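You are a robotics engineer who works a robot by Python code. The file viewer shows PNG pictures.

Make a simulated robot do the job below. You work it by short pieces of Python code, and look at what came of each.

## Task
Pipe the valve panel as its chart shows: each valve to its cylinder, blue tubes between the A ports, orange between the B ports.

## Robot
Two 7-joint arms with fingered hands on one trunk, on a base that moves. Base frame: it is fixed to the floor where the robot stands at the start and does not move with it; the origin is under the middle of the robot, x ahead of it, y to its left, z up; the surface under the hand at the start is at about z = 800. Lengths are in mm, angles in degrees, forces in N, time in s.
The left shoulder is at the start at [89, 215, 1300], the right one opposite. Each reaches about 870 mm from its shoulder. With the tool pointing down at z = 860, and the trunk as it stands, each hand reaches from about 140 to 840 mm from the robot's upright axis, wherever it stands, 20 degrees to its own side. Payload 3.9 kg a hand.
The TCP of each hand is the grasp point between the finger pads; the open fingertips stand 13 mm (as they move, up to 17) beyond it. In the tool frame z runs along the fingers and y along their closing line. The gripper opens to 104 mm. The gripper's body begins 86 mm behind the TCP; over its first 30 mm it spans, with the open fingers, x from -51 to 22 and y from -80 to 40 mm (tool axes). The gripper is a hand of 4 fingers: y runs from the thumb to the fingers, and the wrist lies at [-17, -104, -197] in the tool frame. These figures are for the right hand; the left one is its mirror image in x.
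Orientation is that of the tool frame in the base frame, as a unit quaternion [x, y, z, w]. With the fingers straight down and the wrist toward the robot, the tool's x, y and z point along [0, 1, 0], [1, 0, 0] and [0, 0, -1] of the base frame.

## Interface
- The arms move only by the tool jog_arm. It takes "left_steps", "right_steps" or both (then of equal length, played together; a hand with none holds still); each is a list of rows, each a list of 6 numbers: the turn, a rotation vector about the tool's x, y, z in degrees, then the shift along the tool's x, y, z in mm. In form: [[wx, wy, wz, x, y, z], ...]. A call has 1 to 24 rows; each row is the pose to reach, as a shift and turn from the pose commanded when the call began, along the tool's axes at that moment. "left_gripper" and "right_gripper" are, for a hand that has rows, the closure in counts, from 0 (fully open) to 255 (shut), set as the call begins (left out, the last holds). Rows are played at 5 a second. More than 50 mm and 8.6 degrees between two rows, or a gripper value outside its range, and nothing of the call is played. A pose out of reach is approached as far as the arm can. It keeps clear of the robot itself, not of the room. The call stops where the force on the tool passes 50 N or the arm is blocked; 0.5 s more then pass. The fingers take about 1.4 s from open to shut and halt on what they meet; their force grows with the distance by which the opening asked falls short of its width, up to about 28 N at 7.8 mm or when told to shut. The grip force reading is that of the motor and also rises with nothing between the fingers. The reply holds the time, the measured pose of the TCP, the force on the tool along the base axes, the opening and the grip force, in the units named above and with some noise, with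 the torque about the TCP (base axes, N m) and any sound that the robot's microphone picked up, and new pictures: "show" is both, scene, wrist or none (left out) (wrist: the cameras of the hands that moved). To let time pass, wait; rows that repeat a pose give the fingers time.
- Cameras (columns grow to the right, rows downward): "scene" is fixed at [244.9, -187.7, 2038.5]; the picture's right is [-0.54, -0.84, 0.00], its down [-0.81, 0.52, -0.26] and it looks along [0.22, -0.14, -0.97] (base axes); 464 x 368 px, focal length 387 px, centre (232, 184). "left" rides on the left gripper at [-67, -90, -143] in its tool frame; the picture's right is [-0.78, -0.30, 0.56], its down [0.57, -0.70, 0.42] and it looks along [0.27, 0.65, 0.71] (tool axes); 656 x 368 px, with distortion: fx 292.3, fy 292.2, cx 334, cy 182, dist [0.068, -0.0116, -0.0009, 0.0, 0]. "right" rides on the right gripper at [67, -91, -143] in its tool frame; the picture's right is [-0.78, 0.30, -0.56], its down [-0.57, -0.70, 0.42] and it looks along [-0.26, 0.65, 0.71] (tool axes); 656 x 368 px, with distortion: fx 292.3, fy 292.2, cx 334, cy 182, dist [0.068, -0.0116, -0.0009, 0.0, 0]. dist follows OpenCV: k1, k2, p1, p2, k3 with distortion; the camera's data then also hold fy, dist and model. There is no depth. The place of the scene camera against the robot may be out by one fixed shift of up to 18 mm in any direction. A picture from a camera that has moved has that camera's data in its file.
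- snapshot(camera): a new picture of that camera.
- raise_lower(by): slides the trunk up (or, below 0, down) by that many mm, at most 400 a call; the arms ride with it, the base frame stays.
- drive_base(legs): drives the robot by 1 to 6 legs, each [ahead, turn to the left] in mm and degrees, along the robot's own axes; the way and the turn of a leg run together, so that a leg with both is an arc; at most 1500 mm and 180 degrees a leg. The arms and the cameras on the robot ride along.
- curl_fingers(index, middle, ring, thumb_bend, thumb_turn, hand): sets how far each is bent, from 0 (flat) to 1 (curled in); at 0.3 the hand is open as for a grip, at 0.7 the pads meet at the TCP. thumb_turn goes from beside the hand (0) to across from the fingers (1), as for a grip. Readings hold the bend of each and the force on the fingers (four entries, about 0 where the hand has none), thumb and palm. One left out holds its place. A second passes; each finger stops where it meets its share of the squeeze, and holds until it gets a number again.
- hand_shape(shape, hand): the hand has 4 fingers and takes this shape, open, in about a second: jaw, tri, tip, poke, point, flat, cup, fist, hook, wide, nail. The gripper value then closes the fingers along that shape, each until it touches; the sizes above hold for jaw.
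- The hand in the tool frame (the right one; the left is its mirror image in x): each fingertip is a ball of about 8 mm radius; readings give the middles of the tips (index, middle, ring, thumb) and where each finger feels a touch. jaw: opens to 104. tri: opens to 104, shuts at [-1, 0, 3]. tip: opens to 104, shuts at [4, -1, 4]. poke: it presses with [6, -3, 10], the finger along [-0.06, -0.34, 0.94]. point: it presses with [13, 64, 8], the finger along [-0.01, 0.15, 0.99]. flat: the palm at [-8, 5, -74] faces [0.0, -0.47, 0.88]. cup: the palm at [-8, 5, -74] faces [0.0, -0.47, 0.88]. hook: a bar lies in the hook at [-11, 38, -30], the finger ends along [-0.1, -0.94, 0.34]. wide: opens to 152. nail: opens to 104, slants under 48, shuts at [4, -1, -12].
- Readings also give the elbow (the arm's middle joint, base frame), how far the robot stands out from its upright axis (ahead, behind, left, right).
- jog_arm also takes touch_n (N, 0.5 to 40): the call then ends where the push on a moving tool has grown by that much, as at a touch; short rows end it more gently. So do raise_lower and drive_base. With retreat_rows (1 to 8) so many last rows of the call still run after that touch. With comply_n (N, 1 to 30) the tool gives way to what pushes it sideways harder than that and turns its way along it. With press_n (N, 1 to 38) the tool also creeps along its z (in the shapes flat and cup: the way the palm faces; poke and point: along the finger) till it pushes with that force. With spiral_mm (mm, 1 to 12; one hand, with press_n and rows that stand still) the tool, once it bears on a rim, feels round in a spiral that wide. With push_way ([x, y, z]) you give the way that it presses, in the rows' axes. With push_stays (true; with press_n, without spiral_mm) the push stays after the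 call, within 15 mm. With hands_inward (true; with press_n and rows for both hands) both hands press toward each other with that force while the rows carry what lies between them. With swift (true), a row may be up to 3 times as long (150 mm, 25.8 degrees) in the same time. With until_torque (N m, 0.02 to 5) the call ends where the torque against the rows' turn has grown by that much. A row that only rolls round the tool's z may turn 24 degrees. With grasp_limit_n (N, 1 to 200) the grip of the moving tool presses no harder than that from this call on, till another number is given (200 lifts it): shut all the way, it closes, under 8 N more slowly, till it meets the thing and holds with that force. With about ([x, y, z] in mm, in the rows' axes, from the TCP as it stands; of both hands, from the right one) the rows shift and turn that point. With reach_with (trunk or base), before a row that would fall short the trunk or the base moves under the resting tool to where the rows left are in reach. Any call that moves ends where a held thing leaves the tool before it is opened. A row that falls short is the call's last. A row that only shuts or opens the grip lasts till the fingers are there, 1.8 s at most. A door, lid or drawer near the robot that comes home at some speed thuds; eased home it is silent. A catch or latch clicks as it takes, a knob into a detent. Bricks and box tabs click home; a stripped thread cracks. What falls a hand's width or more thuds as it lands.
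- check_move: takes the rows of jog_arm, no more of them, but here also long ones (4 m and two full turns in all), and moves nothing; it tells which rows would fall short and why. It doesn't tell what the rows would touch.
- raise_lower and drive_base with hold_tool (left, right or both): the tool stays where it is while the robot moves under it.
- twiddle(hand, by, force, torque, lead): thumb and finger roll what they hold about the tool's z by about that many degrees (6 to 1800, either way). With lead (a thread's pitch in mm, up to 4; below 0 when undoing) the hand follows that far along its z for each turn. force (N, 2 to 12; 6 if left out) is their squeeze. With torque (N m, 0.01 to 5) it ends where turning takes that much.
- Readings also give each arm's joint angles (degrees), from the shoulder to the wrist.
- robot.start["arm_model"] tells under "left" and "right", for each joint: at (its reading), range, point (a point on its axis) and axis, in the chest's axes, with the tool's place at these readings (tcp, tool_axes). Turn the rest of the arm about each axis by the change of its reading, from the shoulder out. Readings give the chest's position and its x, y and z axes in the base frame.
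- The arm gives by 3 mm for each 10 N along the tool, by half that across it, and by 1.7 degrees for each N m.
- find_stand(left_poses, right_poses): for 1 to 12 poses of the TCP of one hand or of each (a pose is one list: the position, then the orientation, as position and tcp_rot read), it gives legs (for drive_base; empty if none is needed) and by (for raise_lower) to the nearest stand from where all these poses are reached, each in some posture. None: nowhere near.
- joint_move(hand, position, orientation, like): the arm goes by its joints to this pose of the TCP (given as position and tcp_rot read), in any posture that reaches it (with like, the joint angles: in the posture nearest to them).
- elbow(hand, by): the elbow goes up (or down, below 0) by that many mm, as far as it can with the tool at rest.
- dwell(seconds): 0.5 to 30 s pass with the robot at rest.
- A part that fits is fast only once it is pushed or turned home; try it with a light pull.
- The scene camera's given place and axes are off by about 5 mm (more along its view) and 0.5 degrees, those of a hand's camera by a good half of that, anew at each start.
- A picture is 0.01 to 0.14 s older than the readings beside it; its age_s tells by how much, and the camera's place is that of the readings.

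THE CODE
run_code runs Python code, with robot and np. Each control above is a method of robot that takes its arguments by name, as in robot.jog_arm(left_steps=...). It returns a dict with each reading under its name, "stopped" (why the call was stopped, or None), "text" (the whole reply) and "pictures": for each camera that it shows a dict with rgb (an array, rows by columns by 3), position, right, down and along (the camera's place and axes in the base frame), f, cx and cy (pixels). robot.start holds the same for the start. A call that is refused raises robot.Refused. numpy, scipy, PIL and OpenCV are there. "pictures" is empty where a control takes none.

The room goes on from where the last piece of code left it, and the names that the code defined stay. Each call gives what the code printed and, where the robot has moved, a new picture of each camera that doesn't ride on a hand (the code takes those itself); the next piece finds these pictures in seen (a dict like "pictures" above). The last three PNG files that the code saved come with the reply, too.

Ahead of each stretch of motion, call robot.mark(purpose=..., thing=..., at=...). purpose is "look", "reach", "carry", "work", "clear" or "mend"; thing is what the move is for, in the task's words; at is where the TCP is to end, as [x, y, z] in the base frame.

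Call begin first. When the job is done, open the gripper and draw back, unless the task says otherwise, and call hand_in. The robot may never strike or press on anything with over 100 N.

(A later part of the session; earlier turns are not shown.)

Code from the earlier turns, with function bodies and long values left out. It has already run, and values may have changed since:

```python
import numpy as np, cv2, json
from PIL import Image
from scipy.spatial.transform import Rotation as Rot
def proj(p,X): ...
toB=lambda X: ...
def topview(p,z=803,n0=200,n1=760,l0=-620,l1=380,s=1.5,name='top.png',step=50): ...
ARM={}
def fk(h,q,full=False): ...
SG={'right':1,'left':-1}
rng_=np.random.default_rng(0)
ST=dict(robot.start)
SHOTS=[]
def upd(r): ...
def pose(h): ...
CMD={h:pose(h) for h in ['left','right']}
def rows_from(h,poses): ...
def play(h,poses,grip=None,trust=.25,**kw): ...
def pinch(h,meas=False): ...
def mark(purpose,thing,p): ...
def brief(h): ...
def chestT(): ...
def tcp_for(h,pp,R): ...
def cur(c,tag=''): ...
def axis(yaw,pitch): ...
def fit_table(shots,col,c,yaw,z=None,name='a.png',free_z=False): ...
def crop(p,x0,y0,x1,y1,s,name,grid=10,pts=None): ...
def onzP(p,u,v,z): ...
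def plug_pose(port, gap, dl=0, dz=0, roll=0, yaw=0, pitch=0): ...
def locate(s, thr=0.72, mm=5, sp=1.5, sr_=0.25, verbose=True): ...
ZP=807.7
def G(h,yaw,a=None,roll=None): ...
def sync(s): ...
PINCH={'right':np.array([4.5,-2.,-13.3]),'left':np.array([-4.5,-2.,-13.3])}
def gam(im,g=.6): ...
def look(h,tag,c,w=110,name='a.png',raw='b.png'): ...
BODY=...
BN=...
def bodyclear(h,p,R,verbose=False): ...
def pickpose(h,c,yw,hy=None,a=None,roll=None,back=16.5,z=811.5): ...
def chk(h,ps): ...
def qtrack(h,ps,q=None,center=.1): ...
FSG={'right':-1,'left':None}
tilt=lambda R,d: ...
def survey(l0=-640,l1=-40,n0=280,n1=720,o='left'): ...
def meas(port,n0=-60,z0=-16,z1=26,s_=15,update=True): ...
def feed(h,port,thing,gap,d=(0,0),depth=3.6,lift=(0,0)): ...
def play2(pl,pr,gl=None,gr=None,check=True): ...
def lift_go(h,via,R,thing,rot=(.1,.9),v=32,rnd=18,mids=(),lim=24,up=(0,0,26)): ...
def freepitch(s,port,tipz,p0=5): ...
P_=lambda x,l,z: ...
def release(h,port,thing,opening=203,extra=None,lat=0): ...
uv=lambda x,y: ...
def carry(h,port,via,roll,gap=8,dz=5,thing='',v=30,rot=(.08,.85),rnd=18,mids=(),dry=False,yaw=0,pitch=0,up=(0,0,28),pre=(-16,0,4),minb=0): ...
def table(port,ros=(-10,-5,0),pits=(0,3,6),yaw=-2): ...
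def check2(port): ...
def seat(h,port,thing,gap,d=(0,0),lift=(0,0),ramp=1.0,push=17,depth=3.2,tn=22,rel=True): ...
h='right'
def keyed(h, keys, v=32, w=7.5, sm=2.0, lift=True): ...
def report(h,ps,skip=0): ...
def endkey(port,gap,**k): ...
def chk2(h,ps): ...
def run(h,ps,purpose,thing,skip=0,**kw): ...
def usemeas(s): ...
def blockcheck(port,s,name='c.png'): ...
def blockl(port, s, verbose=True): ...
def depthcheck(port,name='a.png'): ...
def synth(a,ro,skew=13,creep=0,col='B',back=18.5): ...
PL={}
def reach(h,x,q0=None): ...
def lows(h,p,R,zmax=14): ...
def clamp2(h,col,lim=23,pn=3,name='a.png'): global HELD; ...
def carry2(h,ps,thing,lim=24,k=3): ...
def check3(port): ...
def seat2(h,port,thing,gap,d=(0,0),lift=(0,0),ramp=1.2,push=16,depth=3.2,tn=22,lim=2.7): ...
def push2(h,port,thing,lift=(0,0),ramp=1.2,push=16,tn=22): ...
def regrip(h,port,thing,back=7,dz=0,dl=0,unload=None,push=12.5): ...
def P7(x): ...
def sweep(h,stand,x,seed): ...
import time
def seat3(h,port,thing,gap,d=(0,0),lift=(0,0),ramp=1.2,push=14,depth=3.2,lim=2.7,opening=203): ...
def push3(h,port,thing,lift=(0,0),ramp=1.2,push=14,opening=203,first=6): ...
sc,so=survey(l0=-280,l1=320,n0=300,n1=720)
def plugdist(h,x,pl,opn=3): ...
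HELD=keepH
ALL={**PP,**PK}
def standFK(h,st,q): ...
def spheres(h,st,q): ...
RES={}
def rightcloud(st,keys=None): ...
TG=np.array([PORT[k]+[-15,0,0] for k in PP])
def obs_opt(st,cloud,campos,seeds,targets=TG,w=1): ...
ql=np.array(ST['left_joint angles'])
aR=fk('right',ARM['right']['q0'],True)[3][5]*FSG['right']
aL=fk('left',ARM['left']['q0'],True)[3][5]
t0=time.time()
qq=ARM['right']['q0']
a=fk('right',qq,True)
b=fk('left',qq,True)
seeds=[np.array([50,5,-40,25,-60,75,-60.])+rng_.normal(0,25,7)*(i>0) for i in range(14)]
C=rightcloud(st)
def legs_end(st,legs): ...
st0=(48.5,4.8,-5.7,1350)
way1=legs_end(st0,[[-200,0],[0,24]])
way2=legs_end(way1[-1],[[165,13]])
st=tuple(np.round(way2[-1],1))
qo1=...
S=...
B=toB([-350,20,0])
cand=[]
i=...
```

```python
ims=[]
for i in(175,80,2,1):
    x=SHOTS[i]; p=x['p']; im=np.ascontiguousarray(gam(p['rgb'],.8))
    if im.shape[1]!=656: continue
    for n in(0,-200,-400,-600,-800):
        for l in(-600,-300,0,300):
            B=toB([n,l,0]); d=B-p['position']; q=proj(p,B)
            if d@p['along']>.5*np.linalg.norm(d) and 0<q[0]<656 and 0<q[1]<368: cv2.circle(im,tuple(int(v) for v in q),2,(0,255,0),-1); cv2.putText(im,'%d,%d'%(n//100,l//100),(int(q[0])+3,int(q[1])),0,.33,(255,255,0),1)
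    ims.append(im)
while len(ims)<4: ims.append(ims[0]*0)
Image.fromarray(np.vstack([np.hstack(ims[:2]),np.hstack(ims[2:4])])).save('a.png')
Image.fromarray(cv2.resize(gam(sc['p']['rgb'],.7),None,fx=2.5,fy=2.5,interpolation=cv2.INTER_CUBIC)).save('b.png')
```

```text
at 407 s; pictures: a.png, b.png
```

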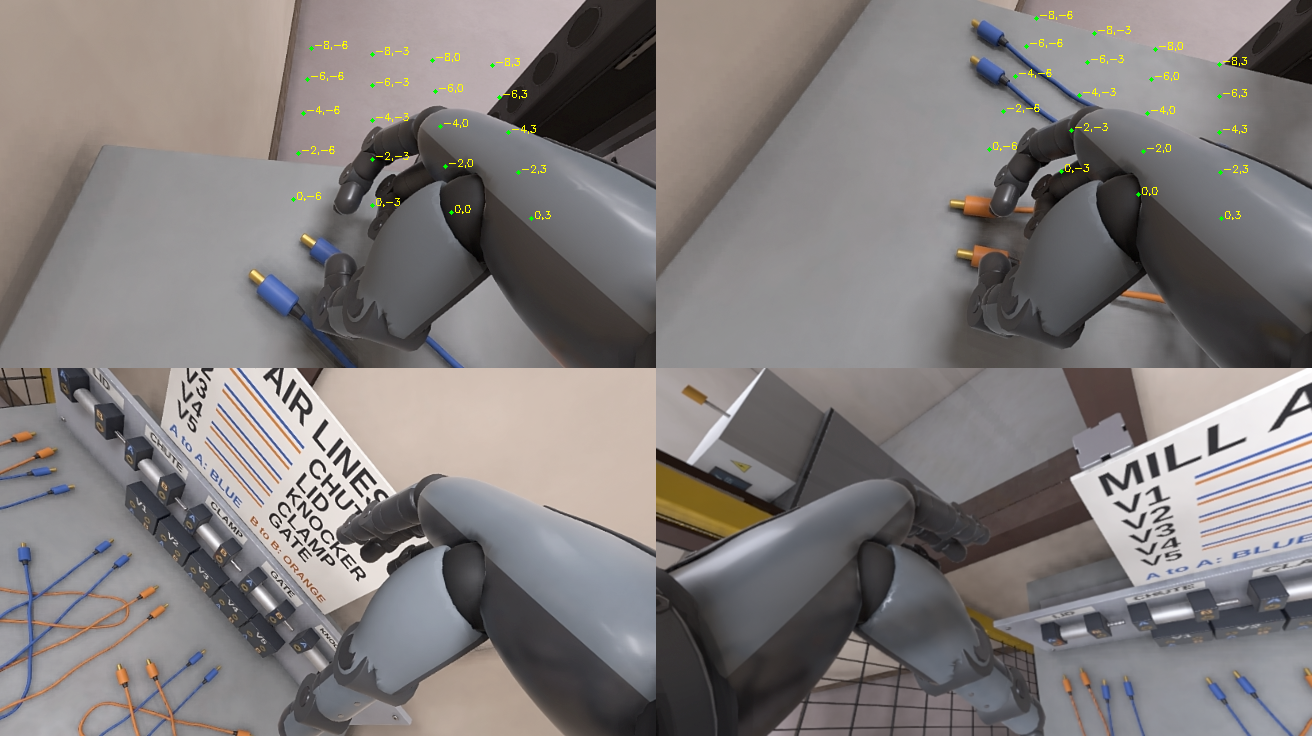

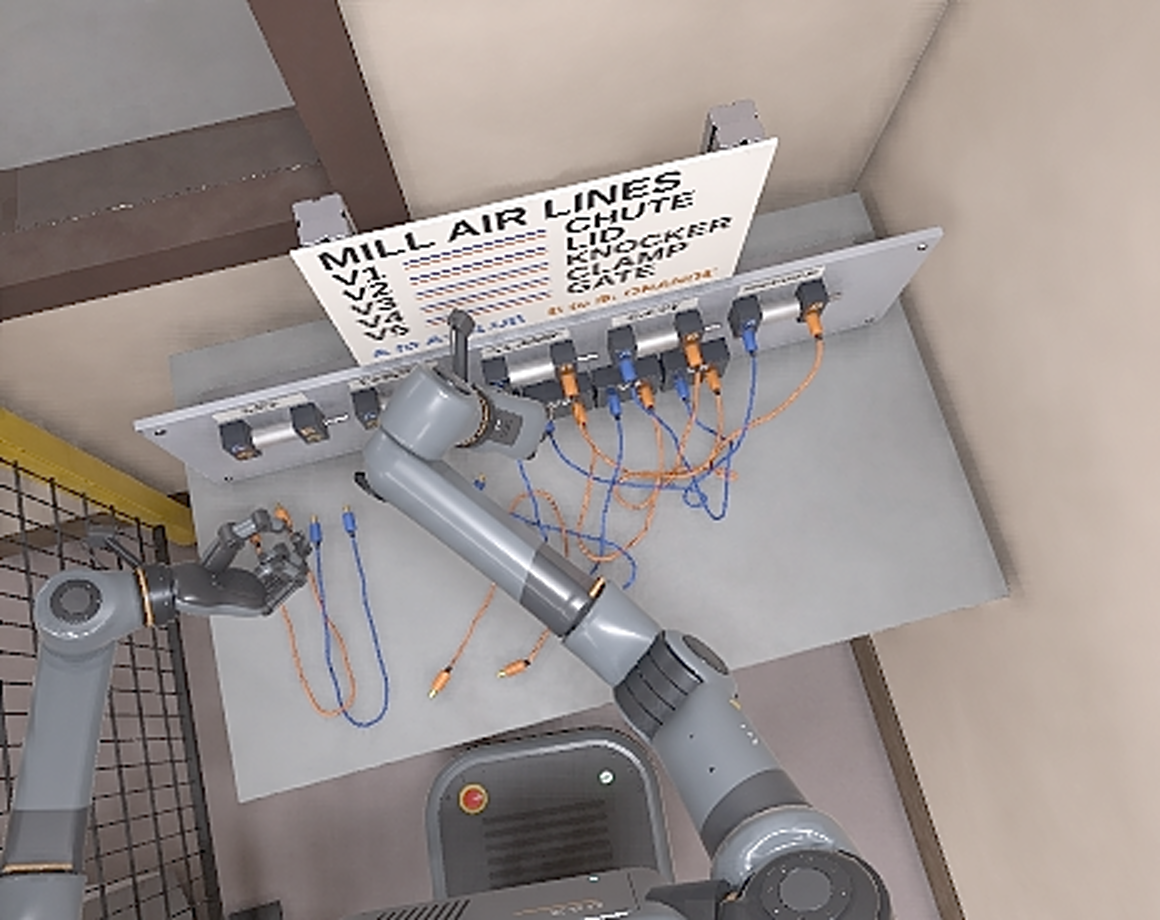

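```python
g=pinch(h); R0=CMD[h][1]
ps=keyed(h,[(g+[-10,0,12],R0),(g+[-22,0,24],R0)],v=14)
r=run(h,ps,'clear','blue tube in CLAMP A',skip=1,grip=205)
mark('reach','blue tube for V1 - CHUTE',np.array([585,-18,850.]))
r=upd(robot.drive_base(legs=[[-200,0],[0,24]])); print(r['stopped'],ST['robot x, y, heading'],chestT()[0])
for k in('left','right'): CMD[k]=pose(k); brief(k)
```

```text
5 rows every row is in reach | cam 8 arm 60 body 9 j6 -113 j2 -1
right t 408.7 pinch [ 629.1 -113.7 1002.8] cmd [ 628.6 -112.  1003.3] F [ 0.3  0.5 -0.2] w 21.6 gf 0.2 ff [0.0, 0.1, 0.0, 0.0, 0.0, 0.1] q [  33   -1  -34   79   -3 -113  161] el [ 279. -202. 1115.] chest z 1349.5
   tips [9.0, 17.2, -11.9] [0.7, -19.0, -13.1] stopped: None {} {}
stopped in leg 2: the robot was blocked (the scanner: something stands in an arm's way); the commanded pose is now the measured one [-134.0, 73.8, -8.7] [-149.1   26.1 1349.6]
left t 414.7 pinch [ 301.5  295.8 1019. ] cmd [ 301.5  295.8 1019. ] F [-0.4 -0.1 -1.1] w 19.4 gf 0.1 ff [0.0, 0.0, 0.1, 0.0, 0.1, 0.0] q [ -3  42 -10  88 -72  72 -56] el [-129.  448. 1131.] chest z 1349.6
   tips [-10.0, 17.3, -12.4] [1.2, -19.2, -13.3] stopped: stopped in leg 2: the robot was blocked (the scanner: something stands in an arm's way); the commanded pose is now the measured one {'stops so far': 1, 'stopped in leg 2': "the robot was blocked (the scanner: something stands in an arm's way); the commanded pose is now the measured one"} {}
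right t 414.7 pinch [ 441.1   65.4 1002.3] cmd [ 441.1   65.4 1002.3] F [0.1 0.7 0.6] w 21.6 gf 0.1 ff [0.0, 0.0, 0.0, 0.0, 0.1, 0.0] q [  33   -1  -34   79   -3 -113  161] el [ 124. -116. 1117.] chest z 1349.6
   tips [9.0, 17.2, -11.9] [0.7, -19.0, -13.1] stopped: stopped in leg 2: the robot was blocked (the scanner: something stands in an arm's way); the commanded pose is now the measured one {'stops so far': 1, 'stopped in leg 2': "the robot was blocked (the scanner: something stands in an arm's way); the commanded pose is now the measured one"} {}
at 415 s; pictures: scene
```

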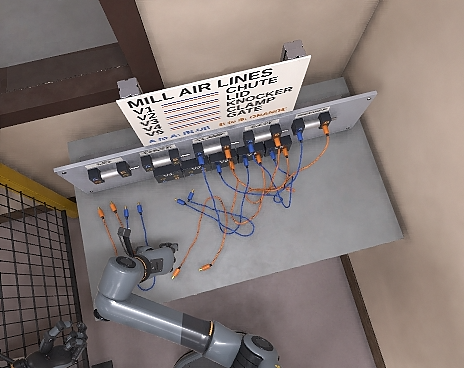

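```python
print(r['text'][:600])
sc=cur('scene','x'); so=cur('left','x')
Image.fromarray(gam(crop(sc['p'],0,140,160,368,5,None),.6)).save('a.png')
Image.fromarray(gam(cv2.resize(so['p']['rgb'],None,fx=2,fy=2))).save('b.png')
for z in(0,150,1000):
    print(z,[onzP(sc['p'],u,v,z).round().tolist() for u,v in((66,212),(76,285),(86,362))])
stn=(-149.1,26.1,9.3,1349.6); S=spheres('left',stn,np.array(ST['left_joint angles']))[0]; print(S[-9:].round())
Image.fromarray(gam(cv2.resize(SHOTS[1]['p']['rgb'],None,fx=2,fy=2))).save('c.png')
```

```text
t: 414.7
left_position: [378.9, 174.1, 1021.1]
left_tcp_rot: [0.325, -0.59, 0.735, 0.073]
left_ft_force: [-0.4, 0.0, -1.1]
left_wrist_torque: [-0.03, 0.01, 0.01]
left_gripper_width: 19.4
left_grip_force: 0.1
left_shape: nail
left_bend: [0.72, 0.93, 0.95, 0.5, 1.0]
left_finger forces: [0.0, 0.0, 0.1, 0.0, 0.1, 0.0]
left_fingertips: [[-10.0, 17.3, -12.4], [10.9, -3.2, -45.3], [29.4, -6.4, -54.2], [1.2, -19.2, -13.3]]
left_joint angles: [-3.3, 41.8, -9.7, 88.2, -71.6, 72.1, -55.5]
left_elbow: [15.4, 466.3, 1131.4]
right_position: [441.5, -71.3, 988.5]
right_tcp_rot: [0.923, -0.296, 0.206, -0.134]
0 [[891.0, 658.0, 0.0], [502.0, 664.0, -0.0], [131.0, 671.0, 0.0]]
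150 [[847.0, 602.0, 150.0], [487.0, 607.0, 150.0], [142.0, 614.0, 150.0]]
1000 [[597.0, 285.0, 1000.0], [399.0, 288.0, 1000.0], [209.0, 292.0, 1000.0]]
[[ 209.  462. 1112.   38.]
 [ 203.  473. 1085.   38.]
 [ 197.  484. 1058.   36.]
 [ 191.  496. 1030.   25.]
 [ 115.  486. 1054.   36.]
 [  36.  481. 1067.   38.]
 [ -35.  461. 1117.   45.]
 [-134.  447. 1130.   55.]
 [ 290.  477. 1050.   22.]]
at 415 s; pictures: a.png, b.png, c.png
```

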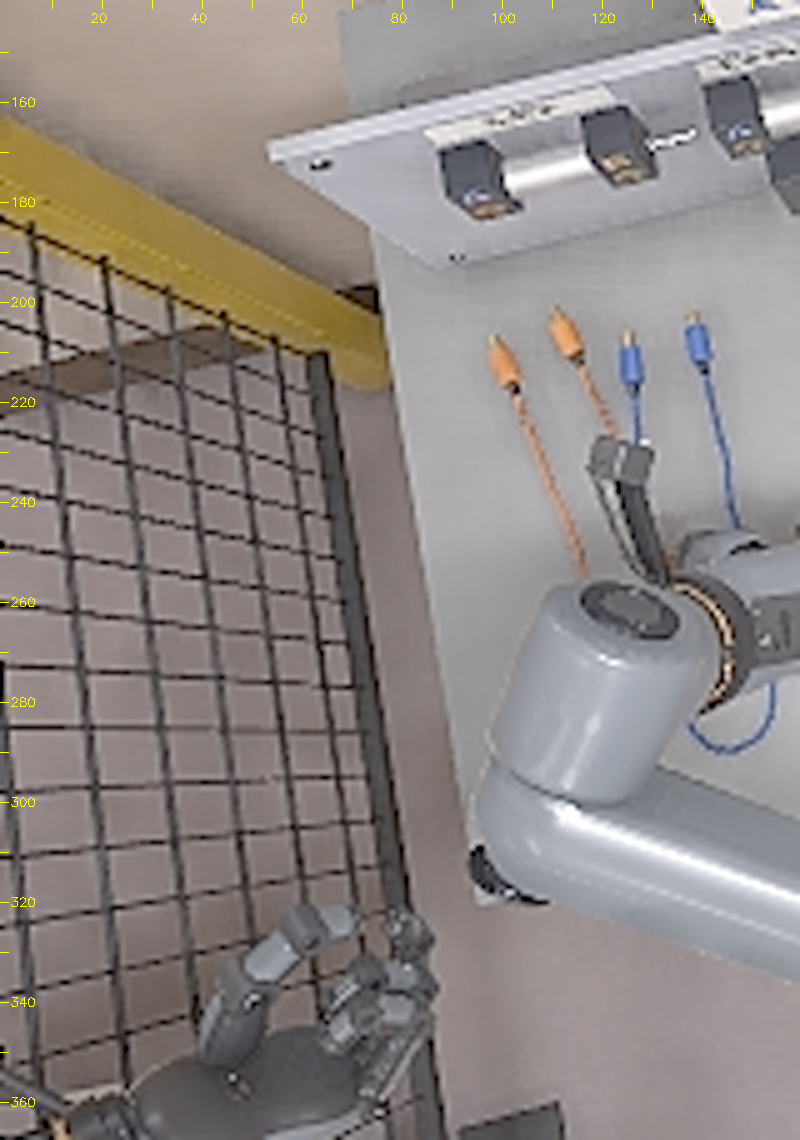

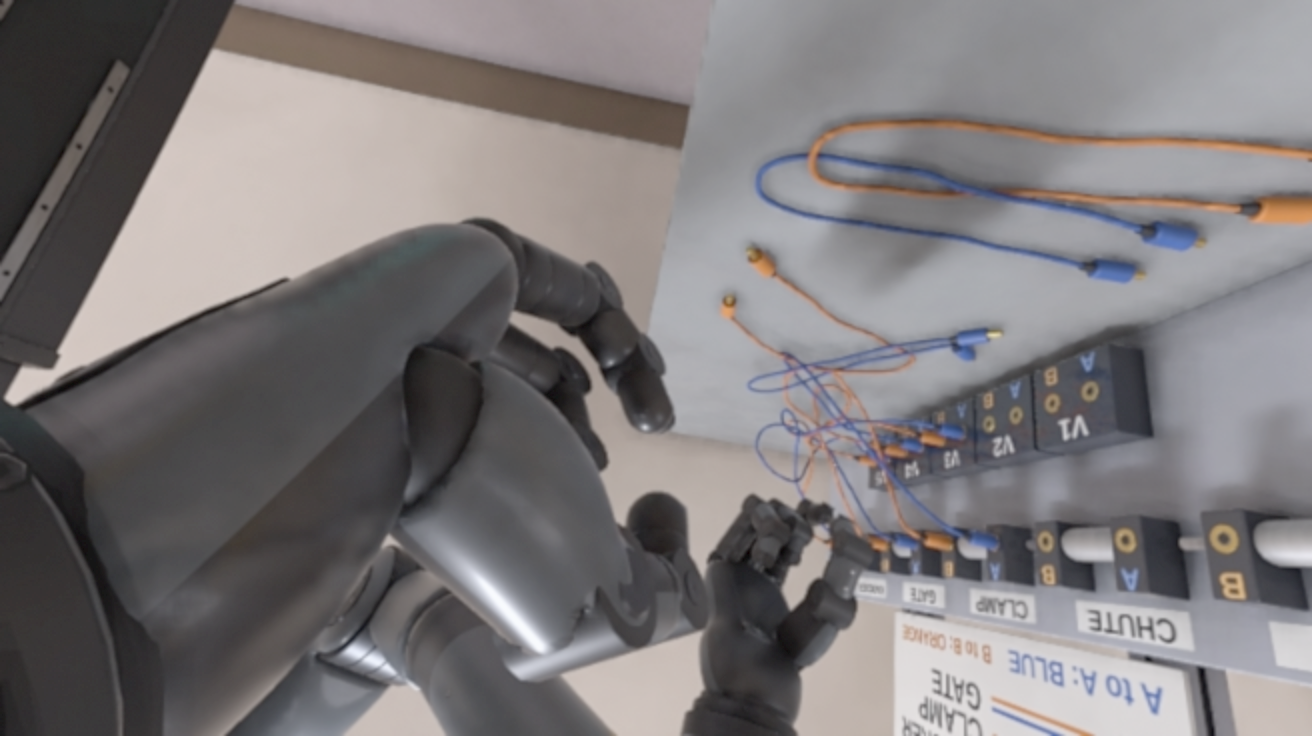

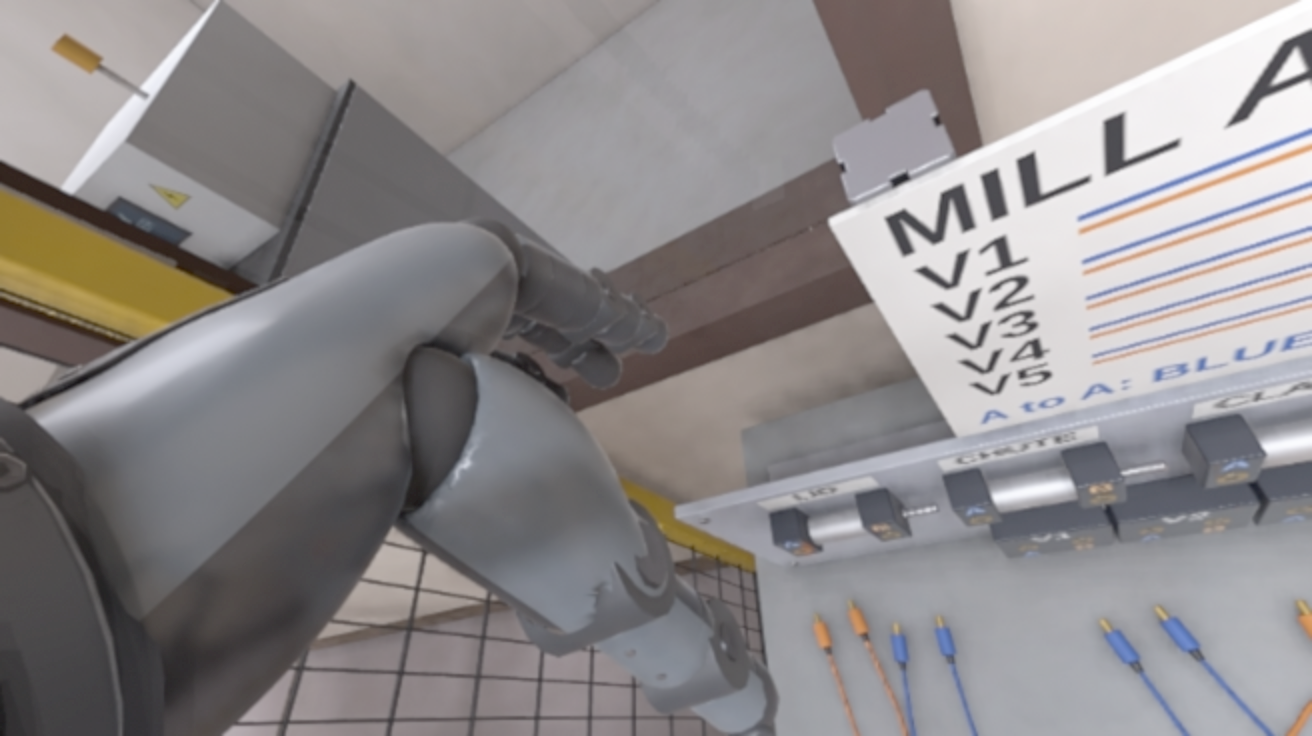

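```python
def Tst(st): return np.array([st[0],st[1],0.]),Rot.from_euler('z',st[2],degrees=True).as_matrix()
def restand(x,sa,sb):
    (a,A),(b,B)=Tst(sa),Tst(sb); return b+B@A.T@(x[0]-a),B@A.T@x[1]
legs=[[0,6],[165,16]]; wy=legs_end(stn,legs); stf=wy[-1]; print(np.round(stf,1))
Rf=G(h,45,28,6); xr=(tcp_for(h,[545,5,950],Rf),Rf); pl_,Rl_=standFK('left',stf,qo1)[:2]; xl=(pl_+[-10,0,0],Rl_)
xr0,xl0=restand(xr,stf,stn),restand(xl,stf,stn); print(xr0[0].round(),xl0[0].round())
psr=keyed('right',[(xr0[0]+xr0[1]@PINCH['right'],xr0[1])],v=40,w=6); psl=keyed('left',[(xl0[0]+xl0[1]@PINCH['left'],xl0[1])],v=34,w=6); n=max(len(psr),len(psl)); psr+=psr[-1:]*(n-len(psr)); psl+=psl[-1:]*(n-len(psl))
QR,QL=qtrack('right',psr,center=0),qtrack('left',psl,center=0); print(n,QR[-1].round(),QL[-1].round())
def between(A,B): return (np.linalg.norm(A[:,None,:3]-B[None,:,:3],axis=2)-A[:,None,3]-B[None,:,3]).min()
print([int(between(spheres('right',stn,a[:7])[0],spheres('left',stn,b[:7])[0])) for a,b in zip(QR,QL)])
for s_ in wy[::8]+wy[-1:]:
    S=spheres('left',s_,QL[-1,:7])[0]; S2=spheres('right',s_,QR[-1,:7])[0]; print(np.round(s_),'left lmax %.0f nmax %.0f zmin %.0f'%((S[:,1]+S[:,3]).max(),(S[:,0]+S[:,3]).max(),(S[:,2]-S[:,3]).min()),'right tcp',standFK('right',s_,QR[-1,:7])[0].round(),'nmax %.0f'%(S2[:,0]+S2[:,3]).max())
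print(robot.check_move(left_steps=rows_from('left',psl),right_steps=rows_from('right',psr))['text'].split('\n')[0])
```

```text
[   2.    91.2   31.3 1349.6]
[ 324. -257.  936.] [404. -72. 973.]
13 [-24.  52. -24. 125.  -9. -71. 135.   0.] [ 39.   1. -35.  35. -78.  72. -68.   0.]
[157, 154, 150, 152, 158, 169, 184, 201, 208, 207, 191, 172, 166]
[-149.   26.   10. 1350.] left lmax 311 nmax 497 zmin 914 right tcp [ 326. -255.  936.] nmax 346
[-149.   26.   12. 1350.] left lmax 321 nmax 493 zmin 914 right tcp [ 337. -235.  936.] nmax 359
[-149.   26.   14. 1350.] left lmax 330 nmax 488 zmin 914 right tcp [ 347. -214.  936.] nmax 372
[-110.   38.   19. 1350.] left lmax 360 nmax 513 zmin 914 right tcp [ 406. -159.  936.] nmax 434
[ -49.   64.   26. 1350.] left lmax 406 nmax 549 zmin 914 right tcp [485. -75. 936.] nmax 518
[   2.   91.   31. 1350.] left lmax 453 nmax 572 zmin 914 right tcp [547.   6. 936.] nmax 583
every row is in reach
at 415 s; pictures: scene
```

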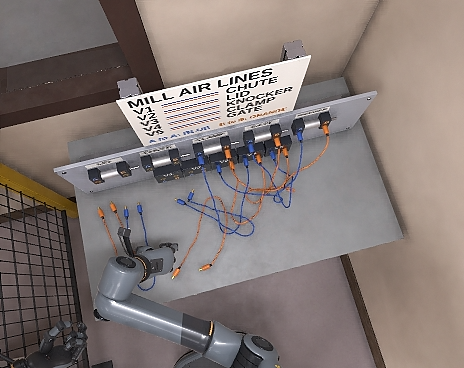

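```python
mark('reach','blue tube for V1 - CHUTE',xr[0])
r=play2(psl,psr,gr=204)
if r and not r['stopped']:
    r=upd(robot.drive_base(legs=legs)); print(r['stopped'],ST['robot x, y, heading'],chestT()[0])
    for k in('left','right'): CMD[k]=pose(k); brief(k)
    so=cur('left','obs'); print(locate(so,thr=.75,sp=4,mm=8))
    s=look(h,'B2a',[570,-40],w=100,name='b.png',raw='c.png')
    Image.fromarray(cv2.resize(gam(so['p']['rgb'])[::-1,::-1],None,fx=2,fy=2,interpolation=cv2.INTER_CUBIC)).save('a.png')
```

```text
every row is in reach
left off 0.9 right off 1.2 None
None [32.1, 83.5, 13.4] [   2.    91.2 1349.2]
left t 420.3 pinch [548.4 221.1 970.3] cmd [548.4 221.1 970.3] F [ 0.3 -0.  -0.4] w 19.4 gf 0.1 ff [0.0, 0.0, 0.0, 0.0, 0.0, 0.0] q [ 39   2 -36  36 -77  71 -68] el [ 140.  394. 1140.] chest z 1349.2
   tips [-10.0, 17.3, -12.4] [1.2, -19.2, -13.3] stopped: None {'stops so far': 1} {}
right t 420.3 pinch [545.8   4.4 950. ] cmd [545.8   4.4 950. ] F [-0.4 -0.2  0.6] w 21.6 gf 0.0 ff [0.0, 0.0, 0.0, 0.0, 0.0, 0.1] q [-24  52 -24 125  -9 -71 134] el [ 220. -289. 1172.] chest z 1349.2
   tips [9.0, 17.2, -11.9] [0.7, -19.0, -13.1] stopped: None {'stops so far': 1} {}
locate [ 1.12 -1.43  2.39 -0.05  0.07 -0.13] {'LIDA': (0.95, [-0.0, 0.0]), 'LIDB': (0.94, [0.0, -0.0]), 'CHUTEA': (0.91, [0.0, -0.0]), 'CHUTEB': (0.87, [-0.1, 0.1]), 'V1A': (0.91, [0.0, -0.0]), 'V1B': (0.91, [-0.1, -0.0]), 'V2A': (0.78, [0.2, -0.0])}
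[ 1.12 -1.43  2.39 -0.05  0.07 -0.13]
locate [ 0.77  2.11 -1.48 -0.13 -0.14  0.09] {'LIDB': (0.97, [-0.0, -0.0]), 'CHUTEA': (0.97, [0.2, -0.1]), 'CHUTEB': (0.96, [-0.1, -0.1]), 'V1A': (0.95, [0.2, 0.2]), 'V1B': (0.93, [0.0, 0.0]), 'V2A': (0.96, [-0.1, 0.1])}
at 420 s; pictures: scene, c.png, b.png, a.png
```

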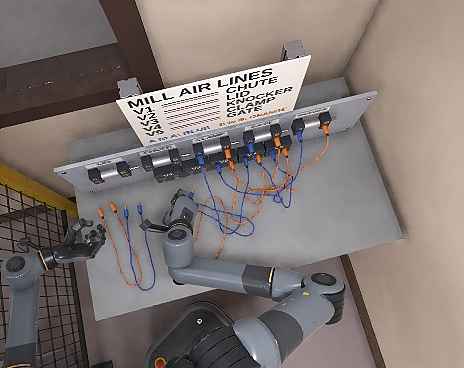

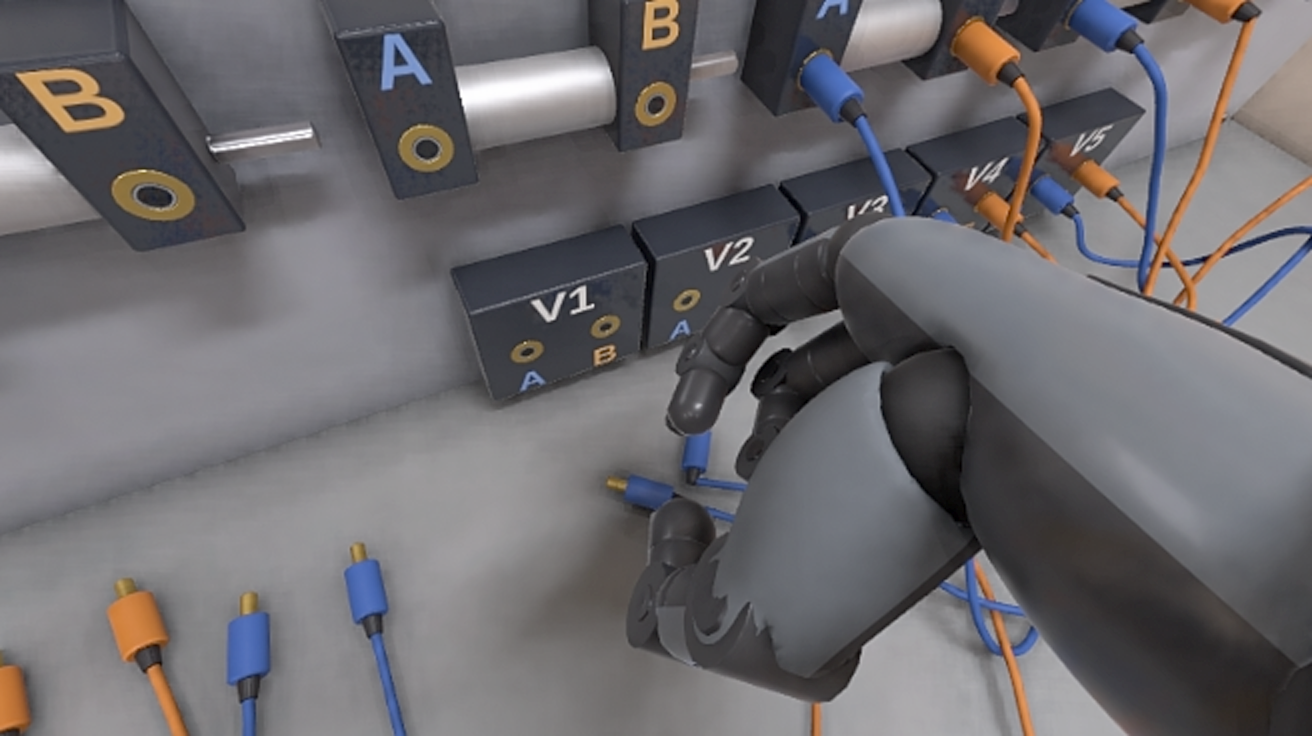

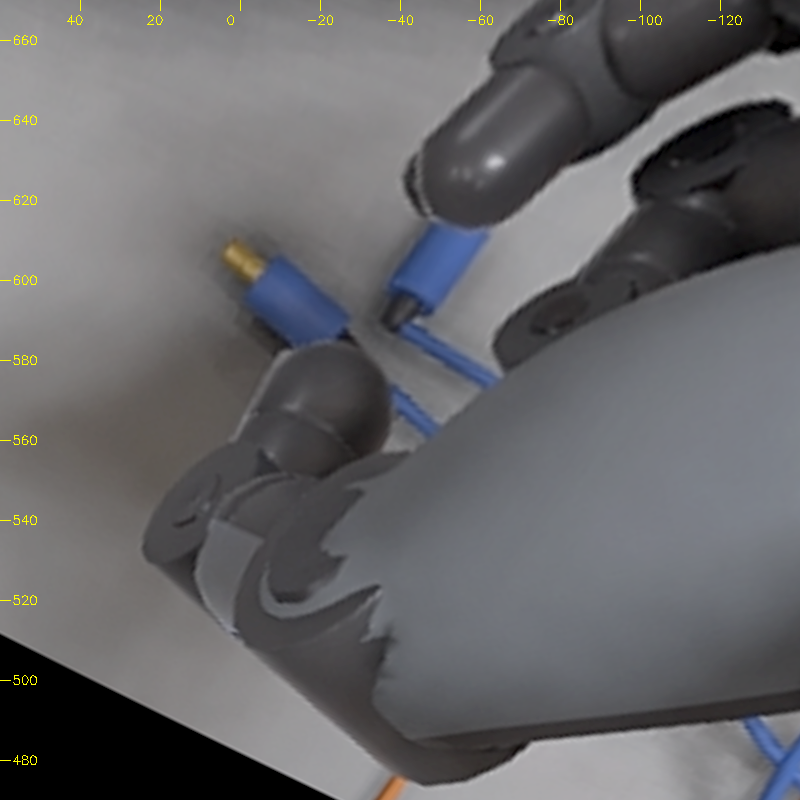

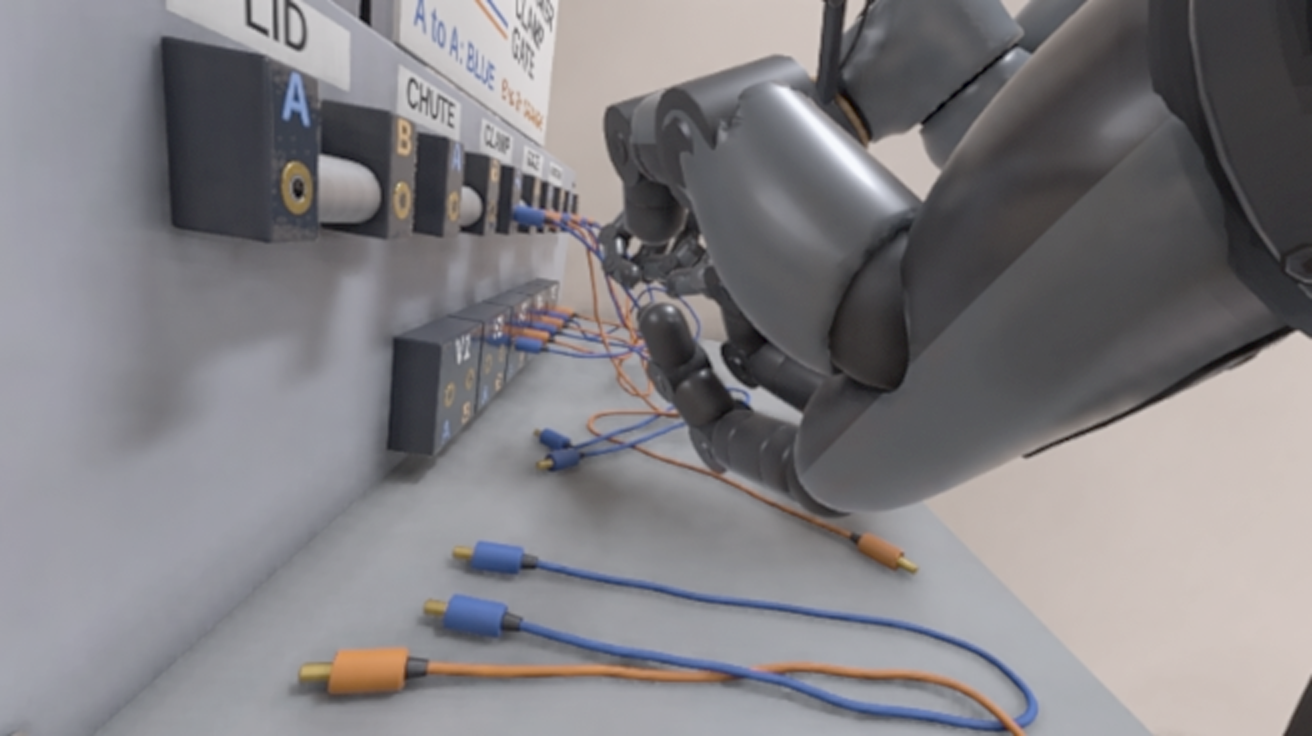

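```python
so['pc']=so['pk']; sync(s)
PL['B2a']=fit_table([s,so],'B',[601,-5],48,name='a.png'); PL['B2b']=fit_table([s,so],'B',[612,-56],-38,name='b.png'); print(PL['B2a'],PL['B2b'])
for hy in(36,42,48,54,60):
    print(hy,[plugdist(h,pickpose(h,*PL['B2a'],hy,a,ro,back=b,z=810.8),PL['B2b']) for a,ro,b in((26,9,17.5),(26,4,17.5),(26,9,15),(26,4,15))])
print(lows(h,*pickpose(h,*PL['B2a'],48,26,6,back=17,z=810.8),10))
Image.fromarray(gam(topview(cur('scene')['p'],z=803,l0=-240,l1=100,n0=340,n1=660,s=3,name=None,step=20),.8)).save('c.png')
```

```text
(array([600.14,  -4.92, 807.71]), np.float64(50.43897689857748)) (array([610.43, -54.71, 807.7 ]), np.float64(-39.94509536929703))
36 [('iDIP', np.float64(-3.9)), ('i2', np.float64(-2.6)), ('iDIP', np.float64(-2.0)), ('iDIP', np.float64(-0.5))]
42 [('iDIP', np.float64(-1.9)), ('iDIP', np.float64(-0.4)), ('mPIP', np.float64(-3.3)), ('mPIP', np.float64(-1.3))]
48 [('mPIP', np.float64(-4.0)), ('mPIP', np.float64(-1.9)), ('mPIP', np.float64(-5.8)), ('mPIP', np.float64(-3.3))]
54 [('mPIP', np.float64(-6.5)), ('mPIP', np.float64(-3.9)), ('mPIP', np.float64(-7.7)), ('mPIP', np.float64(-4.9))]
60 [('mPIP', np.float64(-8.2)), ('mPIP', np.float64(-5.2)), ('mPIP', np.float64(-8.4)), ('mPIP', np.float64(-5.4))]
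[('thIP', [563, -5], 10, np.float64(9.0)), ('thD', [571, -9], 8, np.float64(5.6)), ('iDIP', [609, -35], 8, np.float64(7.9)), ('mPIP', [600, -58], 10, np.float64(7.5)), ('rPIP', [583, -71], 10, np.float64(1.0)), ('rDIP', [566, -56], 9, np.float64(6.6))]
at 420 s; pictures: a.png, b.png, c.png
```

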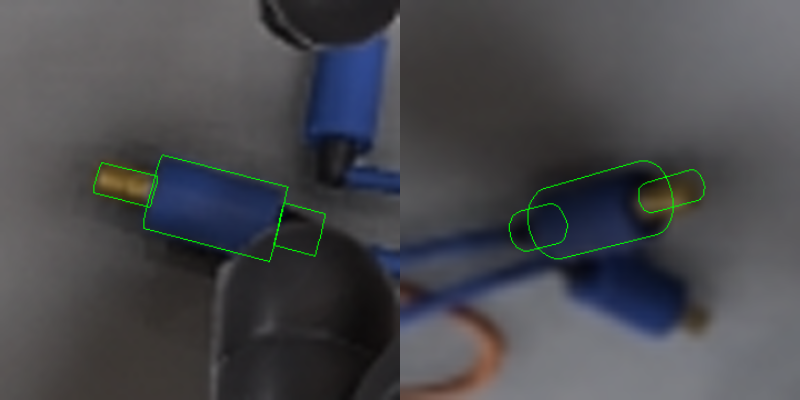

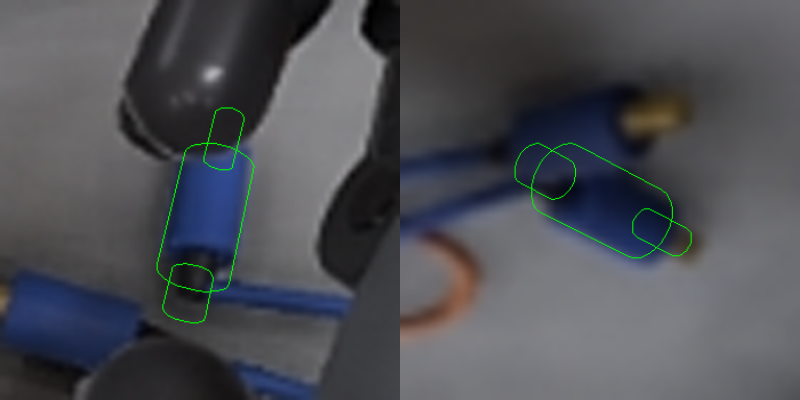

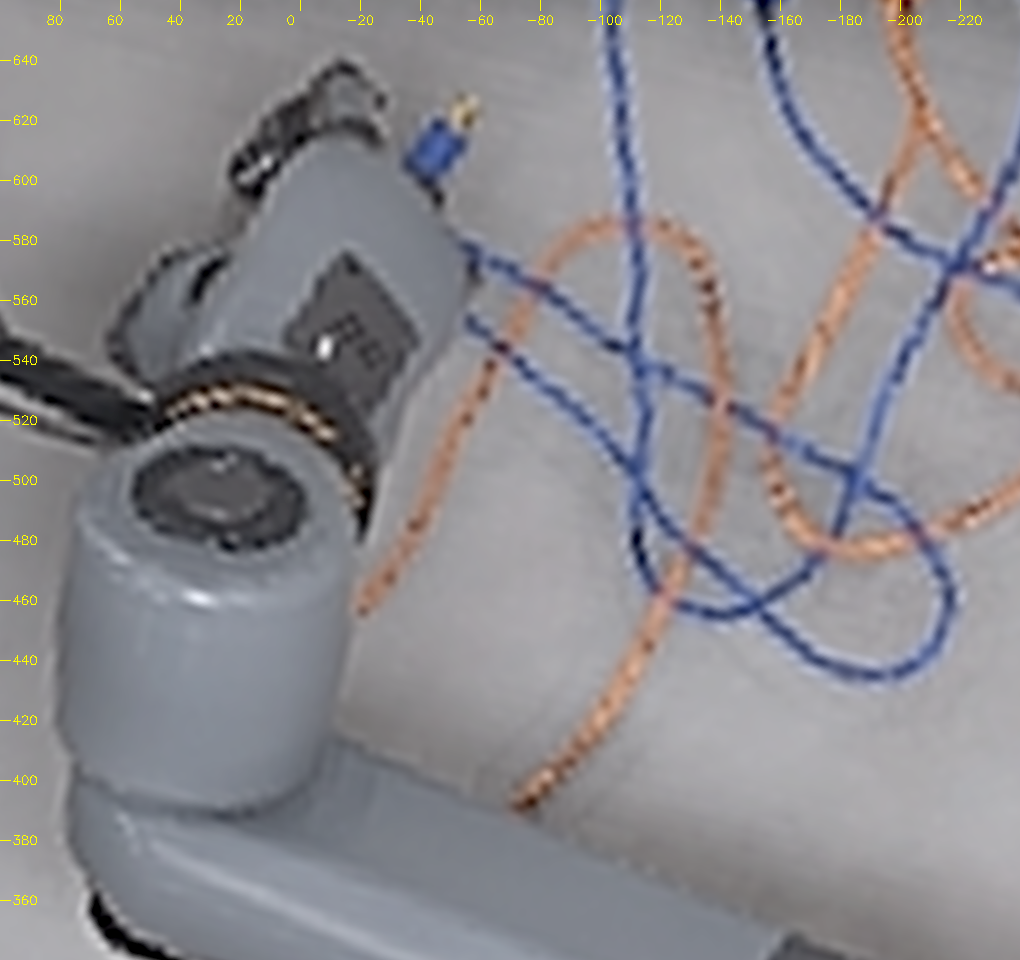

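```python
PL['B2b']=(np.array([614,-58.5,ZP]),-39)
def poly(pts,r=2.1,st=3):
    pts=np.array(pts,float); out=[]
    for a,b in zip(pts[:-1],pts[1:]):
        k=int(np.linalg.norm(b-a)/st)+1; out+=[np.r_[a+(b-a)*i/k,r] for i in range(k)]
    return np.array(out)
def plugsph(pl):
    a=axis(pl[1],0)[:,0]; return np.array([np.r_[pl[0]+t*a,r] for t,r in((8,3),(4,3),(-4,7),(-8,7),(-12,7),(-16,7),(-20,7),(-27,3.5),(-31,3))])
def hsph(h,x):
    p,R=x; X=np.vstack([BODY[:,:3],[[9,17.5,-12],[0.5,-19.3,-13.2],[10,26,-13],[0,-29,-17]]])*[SG[h],1,1]
    return np.c_[p+X@R.T,np.r_[BODY[:,3],8,8,8,8]],list(BN)+['itip','ttip','i2','t2']
def hclear(h,x,OB):
    S,nm=hsph(h,x); D=(np.linalg.norm(S[:,None,:3]-OB[None,:,:3],axis=2)-S[:,None,3]-OB[None,:,3]).min(1); zb=S[:,2]-S[:,3]-800.6+2.5; zb[-4:]=9
    D=np.minimum(D,zb); return D.min(),nm[D.argmin()]
OB=np.vstack([plugsph(PL['B2b']),poly([[589,-38,807],[573,-66,805],[563,-84,806.5],[540,-113,803]]),poly([[540,-70,802.7],[565,-82,802.7],[580,-93,802.7],[586,-113,802.7]]),poly([[570,-40,806],[543,-70,806.5]])])
out=[]
for a in(22,24,26):
    for ro in(2,5,8):
        for hy in range(30,58,3):
            for b in(15.5,17,18.5):
                d,nm=hclear(h,pickpose(h,*PL['B2a'],hy,a,ro,back=b,z=810.8),OB); out.append((round(d,1),nm,a,ro,hy,b))
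for a in(22,24,26): print(sorted([o for o in out if o[2]==a],reverse=True)[:4])
keepH=HELD
for a in(22,24,26):
    HELD=synth(a,5,16,6)
    for ro in(15,25): print(a,ro,end=' '); bodyclear(h,*plug_pose('V1A',-15,roll=ro,yaw=-2,pitch=3),True)
HELD=keepH
```

```text
[(np.float64(1.0), 'mPIP', 22, 2, 45, 18.5), (np.float64(0.8), 'rPIP', 22, 2, 42, 17), (np.float64(0.6), 'rPIP', 22, 2, 42, 18.5), (np.float64(0.3), 'mPIP', 22, 2, 42, 15.5)]
[(np.float64(0.6), 'rPIP', 24, 2, 45, 18.5), (np.float64(-0.3), 'mPIP', 24, 2, 45, 17), (np.float64(-0.4), 'rPIP', 24, 2, 42, 15.5), (np.float64(-0.4), 'mPIP', 24, 2, 48, 18.5)]
[(np.float64(-0.6), 'rPIP', 26, 2, 45, 18.5), (np.float64(-0.6), 'mPIP', 26, 2, 45, 17), (np.float64(-0.8), 'mPIP', 26, 2, 48, 18.5), (np.float64(-1.5), 'mPIP', 26, 2, 45, 15.5)]
22 15 plugs palm1 84 | panel thIP 3 | bench iDIP 51 | cam-plugs 152 cam-panel -12 wrist [ 602.   82. 1056.]
22 25 plugs palm1 75 | panel thIP 3 | bench iDIP 46 | cam-plugs 124 cam-panel -10 wrist [ 600.   46. 1063.]
24 15 plugs palm1 87 | panel thIP 3 | bench rPIP 50 | cam-plugs 153 cam-panel -6 wrist [ 596.   84. 1053.]
24 25 plugs palm1 77 | panel thIP 3 | bench iDIP 47 | cam-plugs 125 cam-panel -3 wrist [ 595.   49. 1061.]
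26 15 plugs iMCP 89 | panel thIP 4 | bench rPIP 49 | cam-plugs 154 cam-panel -0 wrist [ 591.   87. 1051.]
26 25 plugs palm1 80 | panel thIP 4 | bench rPIP 45 | cam-plugs 126 cam-panel 3 wrist [ 589.   52. 1059.]
at 420 s; pictures: none, as the robot has not moved
```

```python
cB,yB=PL['B2a']; x=pickpose(h,cB,yB,44,25,3.5,back=17.5); g_p=x[0]+x[1]@PINCH[h]
ps=keyed(h,[(g_p+[-12,6,75],x[1]),(g_p+[0,0,32],x[1])],v=34)
r=run(h,ps,'reach','blue tube for V1 - CHUTE',grip=200)
s=look(h,'B2a',[590,-30],w=70,name='b.png',raw=None); sync(s)
cB,yB=fit_table([s],'B',cB,yB); print(cB,yB)
```

```text
6 rows every row is in reach | cam 99 arm 61 body 40 j6 -70 j2 46
right t 422.0 pinch [588.5 -19.4 844.8] cmd [589.  -18.4 843.5] F [ 0.5 -0.4  0.8] w 23.4 gf 0.1 ff [0.1, 0.0, 0.0, 0.0, 0.0, 0.0] q [-15  46 -30 101 -13 -60 136] el [ 240. -258. 1138.] chest z 1349.5
   tips [8.4, 17.8, -11.0] [1.1, -20.0, -13.1] stopped: None {'stops so far': 1} {}
locate [-0.46 -0.05  0.38  0.03 -0.02 -0.09] {'V1A': (0.97, [0.0, 0.1]), 'V1B': (0.96, [0.1, -0.0]), 'V2A': (0.97, [-0.0, -0.0]), 'V2B': (0.97, [-0.1, -0.0])}
[600.5   -4.37 807.7 ] 50.620854693345585
at 422 s; pictures: scene, b.png, a.png
```

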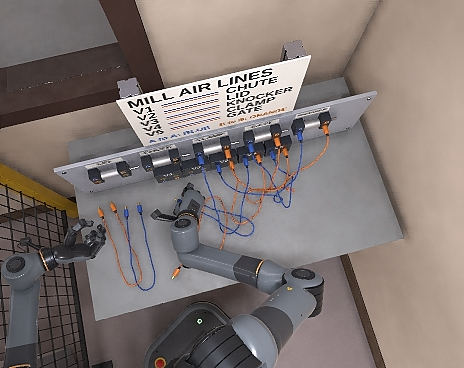

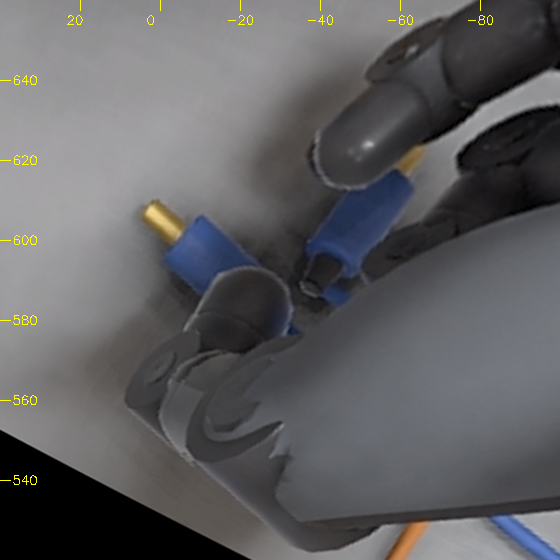

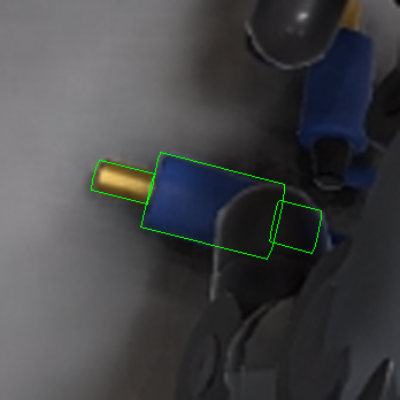

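```python
def down(h,c,yw,hy,a,roll,back,thing,side=0,zt=811.5):
    R=G(h,hy,a,roll); A=axis(yw,0); g=np.r_[c[:2],ZP]-back*A[:,0]+side*A[:,1]; g[2]=zt
    ps=keyed(h,[(g+[0,0,20],R),(g+[0,0,7],R)],v=16)[:]; fin=[(tcp_for(h,g+[0,0,z],R),R) for z in(3.5,1,-1,-2.5)]
    ck=chk(h,ps+fin)
    if 'every row' not in ck: print(ck); return False
    mark('reach',thing,tcp_for(h,g,R)); r=play(h,ps,trust=0)
    if r['stopped']: brief(h); return False
    r=play(h,fin,touch_n=2.5,trust=0); brief(h); return True
ok=down(h,cB,yB,44,25,3.5,17.5,'blue tube for V1 - CHUTE')
s=cur(h,'down'); locate(s); Image.fromarray(gam(crop(s['p'],250,130,410,290,5,None))).save('b.png'); print(s['true'][0]+s['true'][1]@PINCH[h])
```

```text
right t 424.2 pinch [589.5 -20.3 811.5] cmd [589.4 -17.9 809. ] F [ 0.  -0.7  2.7] w 23.4 gf 0.2 ff [0.1, 1.4, 0.0, 0.1, 0.0, 0.0] q [-13  43 -32  93 -16 -56 138] el [ 236. -240. 1128.] chest z 1349.5
   tips [8.4, 17.8, -11.0] [1.1, -20.0, -13.1] stopped: None {'stops so far': 1} {'right_touch': [None, [-7.4, 20.5, -22.0], None, None]}
locate [ 0.3  -0.52  1.5   0.03 -0.05 -0.09] {'V1A': (0.97, [-0.0, 0.1]), 'V1B': (0.97, [0.0, 0.0]), 'V2A': (0.96, [0.0, -0.0]), 'V2B': (0.97, [-0.1, 0.0])}
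[589.69 -18.43 810.5 ]
at 424 s; pictures: scene, b.png
```

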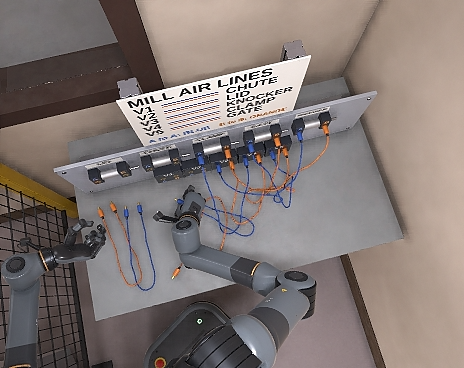

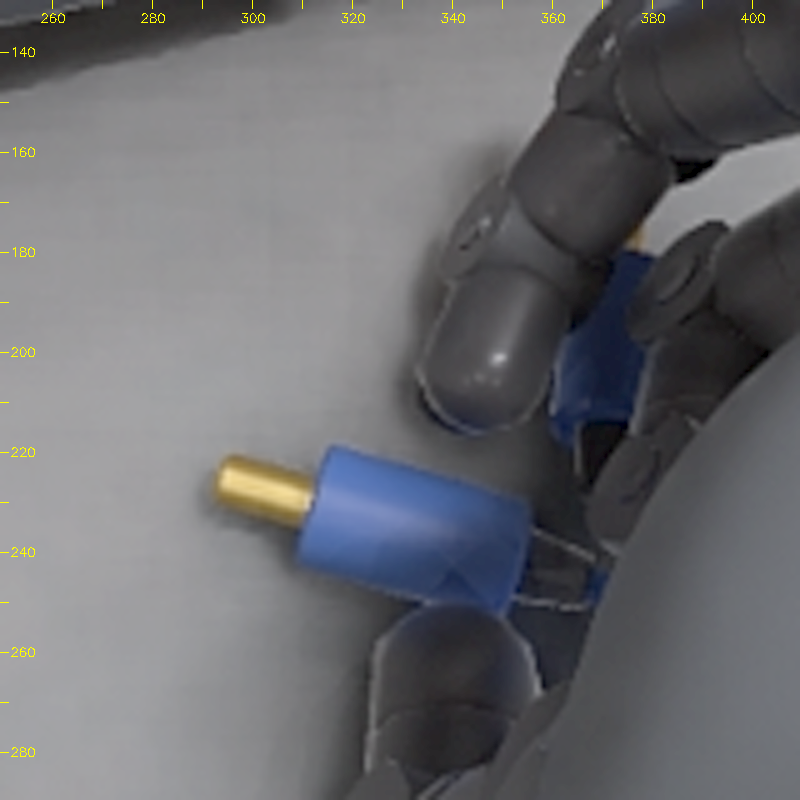

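```python
CMD[h]=(s['true'][0].copy(),CMD[h][1])
s=clamp2(h,'B',pn=3.5,lim=24)
for ro in(15,22,28):
    for pit in(-2,-5): print(ro,pit,end=' '); bodyclear(h,*plug_pose('V1A',-15,roll=ro,yaw=-2,pitch=pit),True)
```

```text
right t 425.9 pinch [589.3 -20.  811.4] cmd [589.3 -20.  811.4] F [-0.5 -0.2  4.5] w 6.7 gf 24.2 ff [19.9, 0.2, 0.0, 0.0, 20.6, 0.0] q [-13  42 -32  93 -16 -56 138] el [ 236. -240. 1128.] chest z 1349.5
   tips [7.7, 9.3, -12.2] [0.6, -13.6, -14.1] stopped: None {'stops so far': 1} {'right_touch': [[4.6, 3.7, -5.9], None, None, [3.8, -9.0, -7.0]]}
locate [ 0.07  2.14 -0.6  -0.03  0.02  0.03] {'V1A': (0.97, [0.0, 0.0]), 'V1B': (0.97, [0.0, 0.0]), 'V2A': (0.96, [0.1, -0.1]), 'V2B': (0.97, [-0.0, 0.0])}
held: pinch z 810.8 d [ 0.88 -0.23  0.42] pinch in plug axes [-17.33  -1.03   3.06] touch [[-15.4, -6.9, -4.0], [-13.7, 5.7, -2.5]]
15 -2 plugs iMCP 86 | panel thIP 3 | bench rPIP 50 | cam-plugs 156 cam-panel 0 wrist [ 590.   87. 1050.]
15 -5 plugs iMCP 85 | panel thIP 2 | bench rPIP 53 | cam-plugs 157 cam-panel -10 wrist [ 600.   87. 1054.]
22 -2 plugs palm1 81 | panel thIP 3 | bench rPIP 47 | cam-plugs 137 cam-panel 2 wrist [ 589.   64. 1057.]
22 -5 plugs palm1 78 | panel thIP 2 | bench iDIP 50 | cam-plugs 137 cam-panel -8 wrist [ 600.   63. 1061.]
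28 -2 plugs palm1 77 | panel thIP 3 | bench rPIP 45 | cam-plugs 119 cam-panel 3 wrist [ 589.   43. 1060.]
28 -5 plugs palm1 74 | panel thIP 1 | bench iDIP 47 | cam-plugs 120 cam-panel -7 wrist [ 599.   42. 1064.]
at 427 s; pictures: scene, a.png
```

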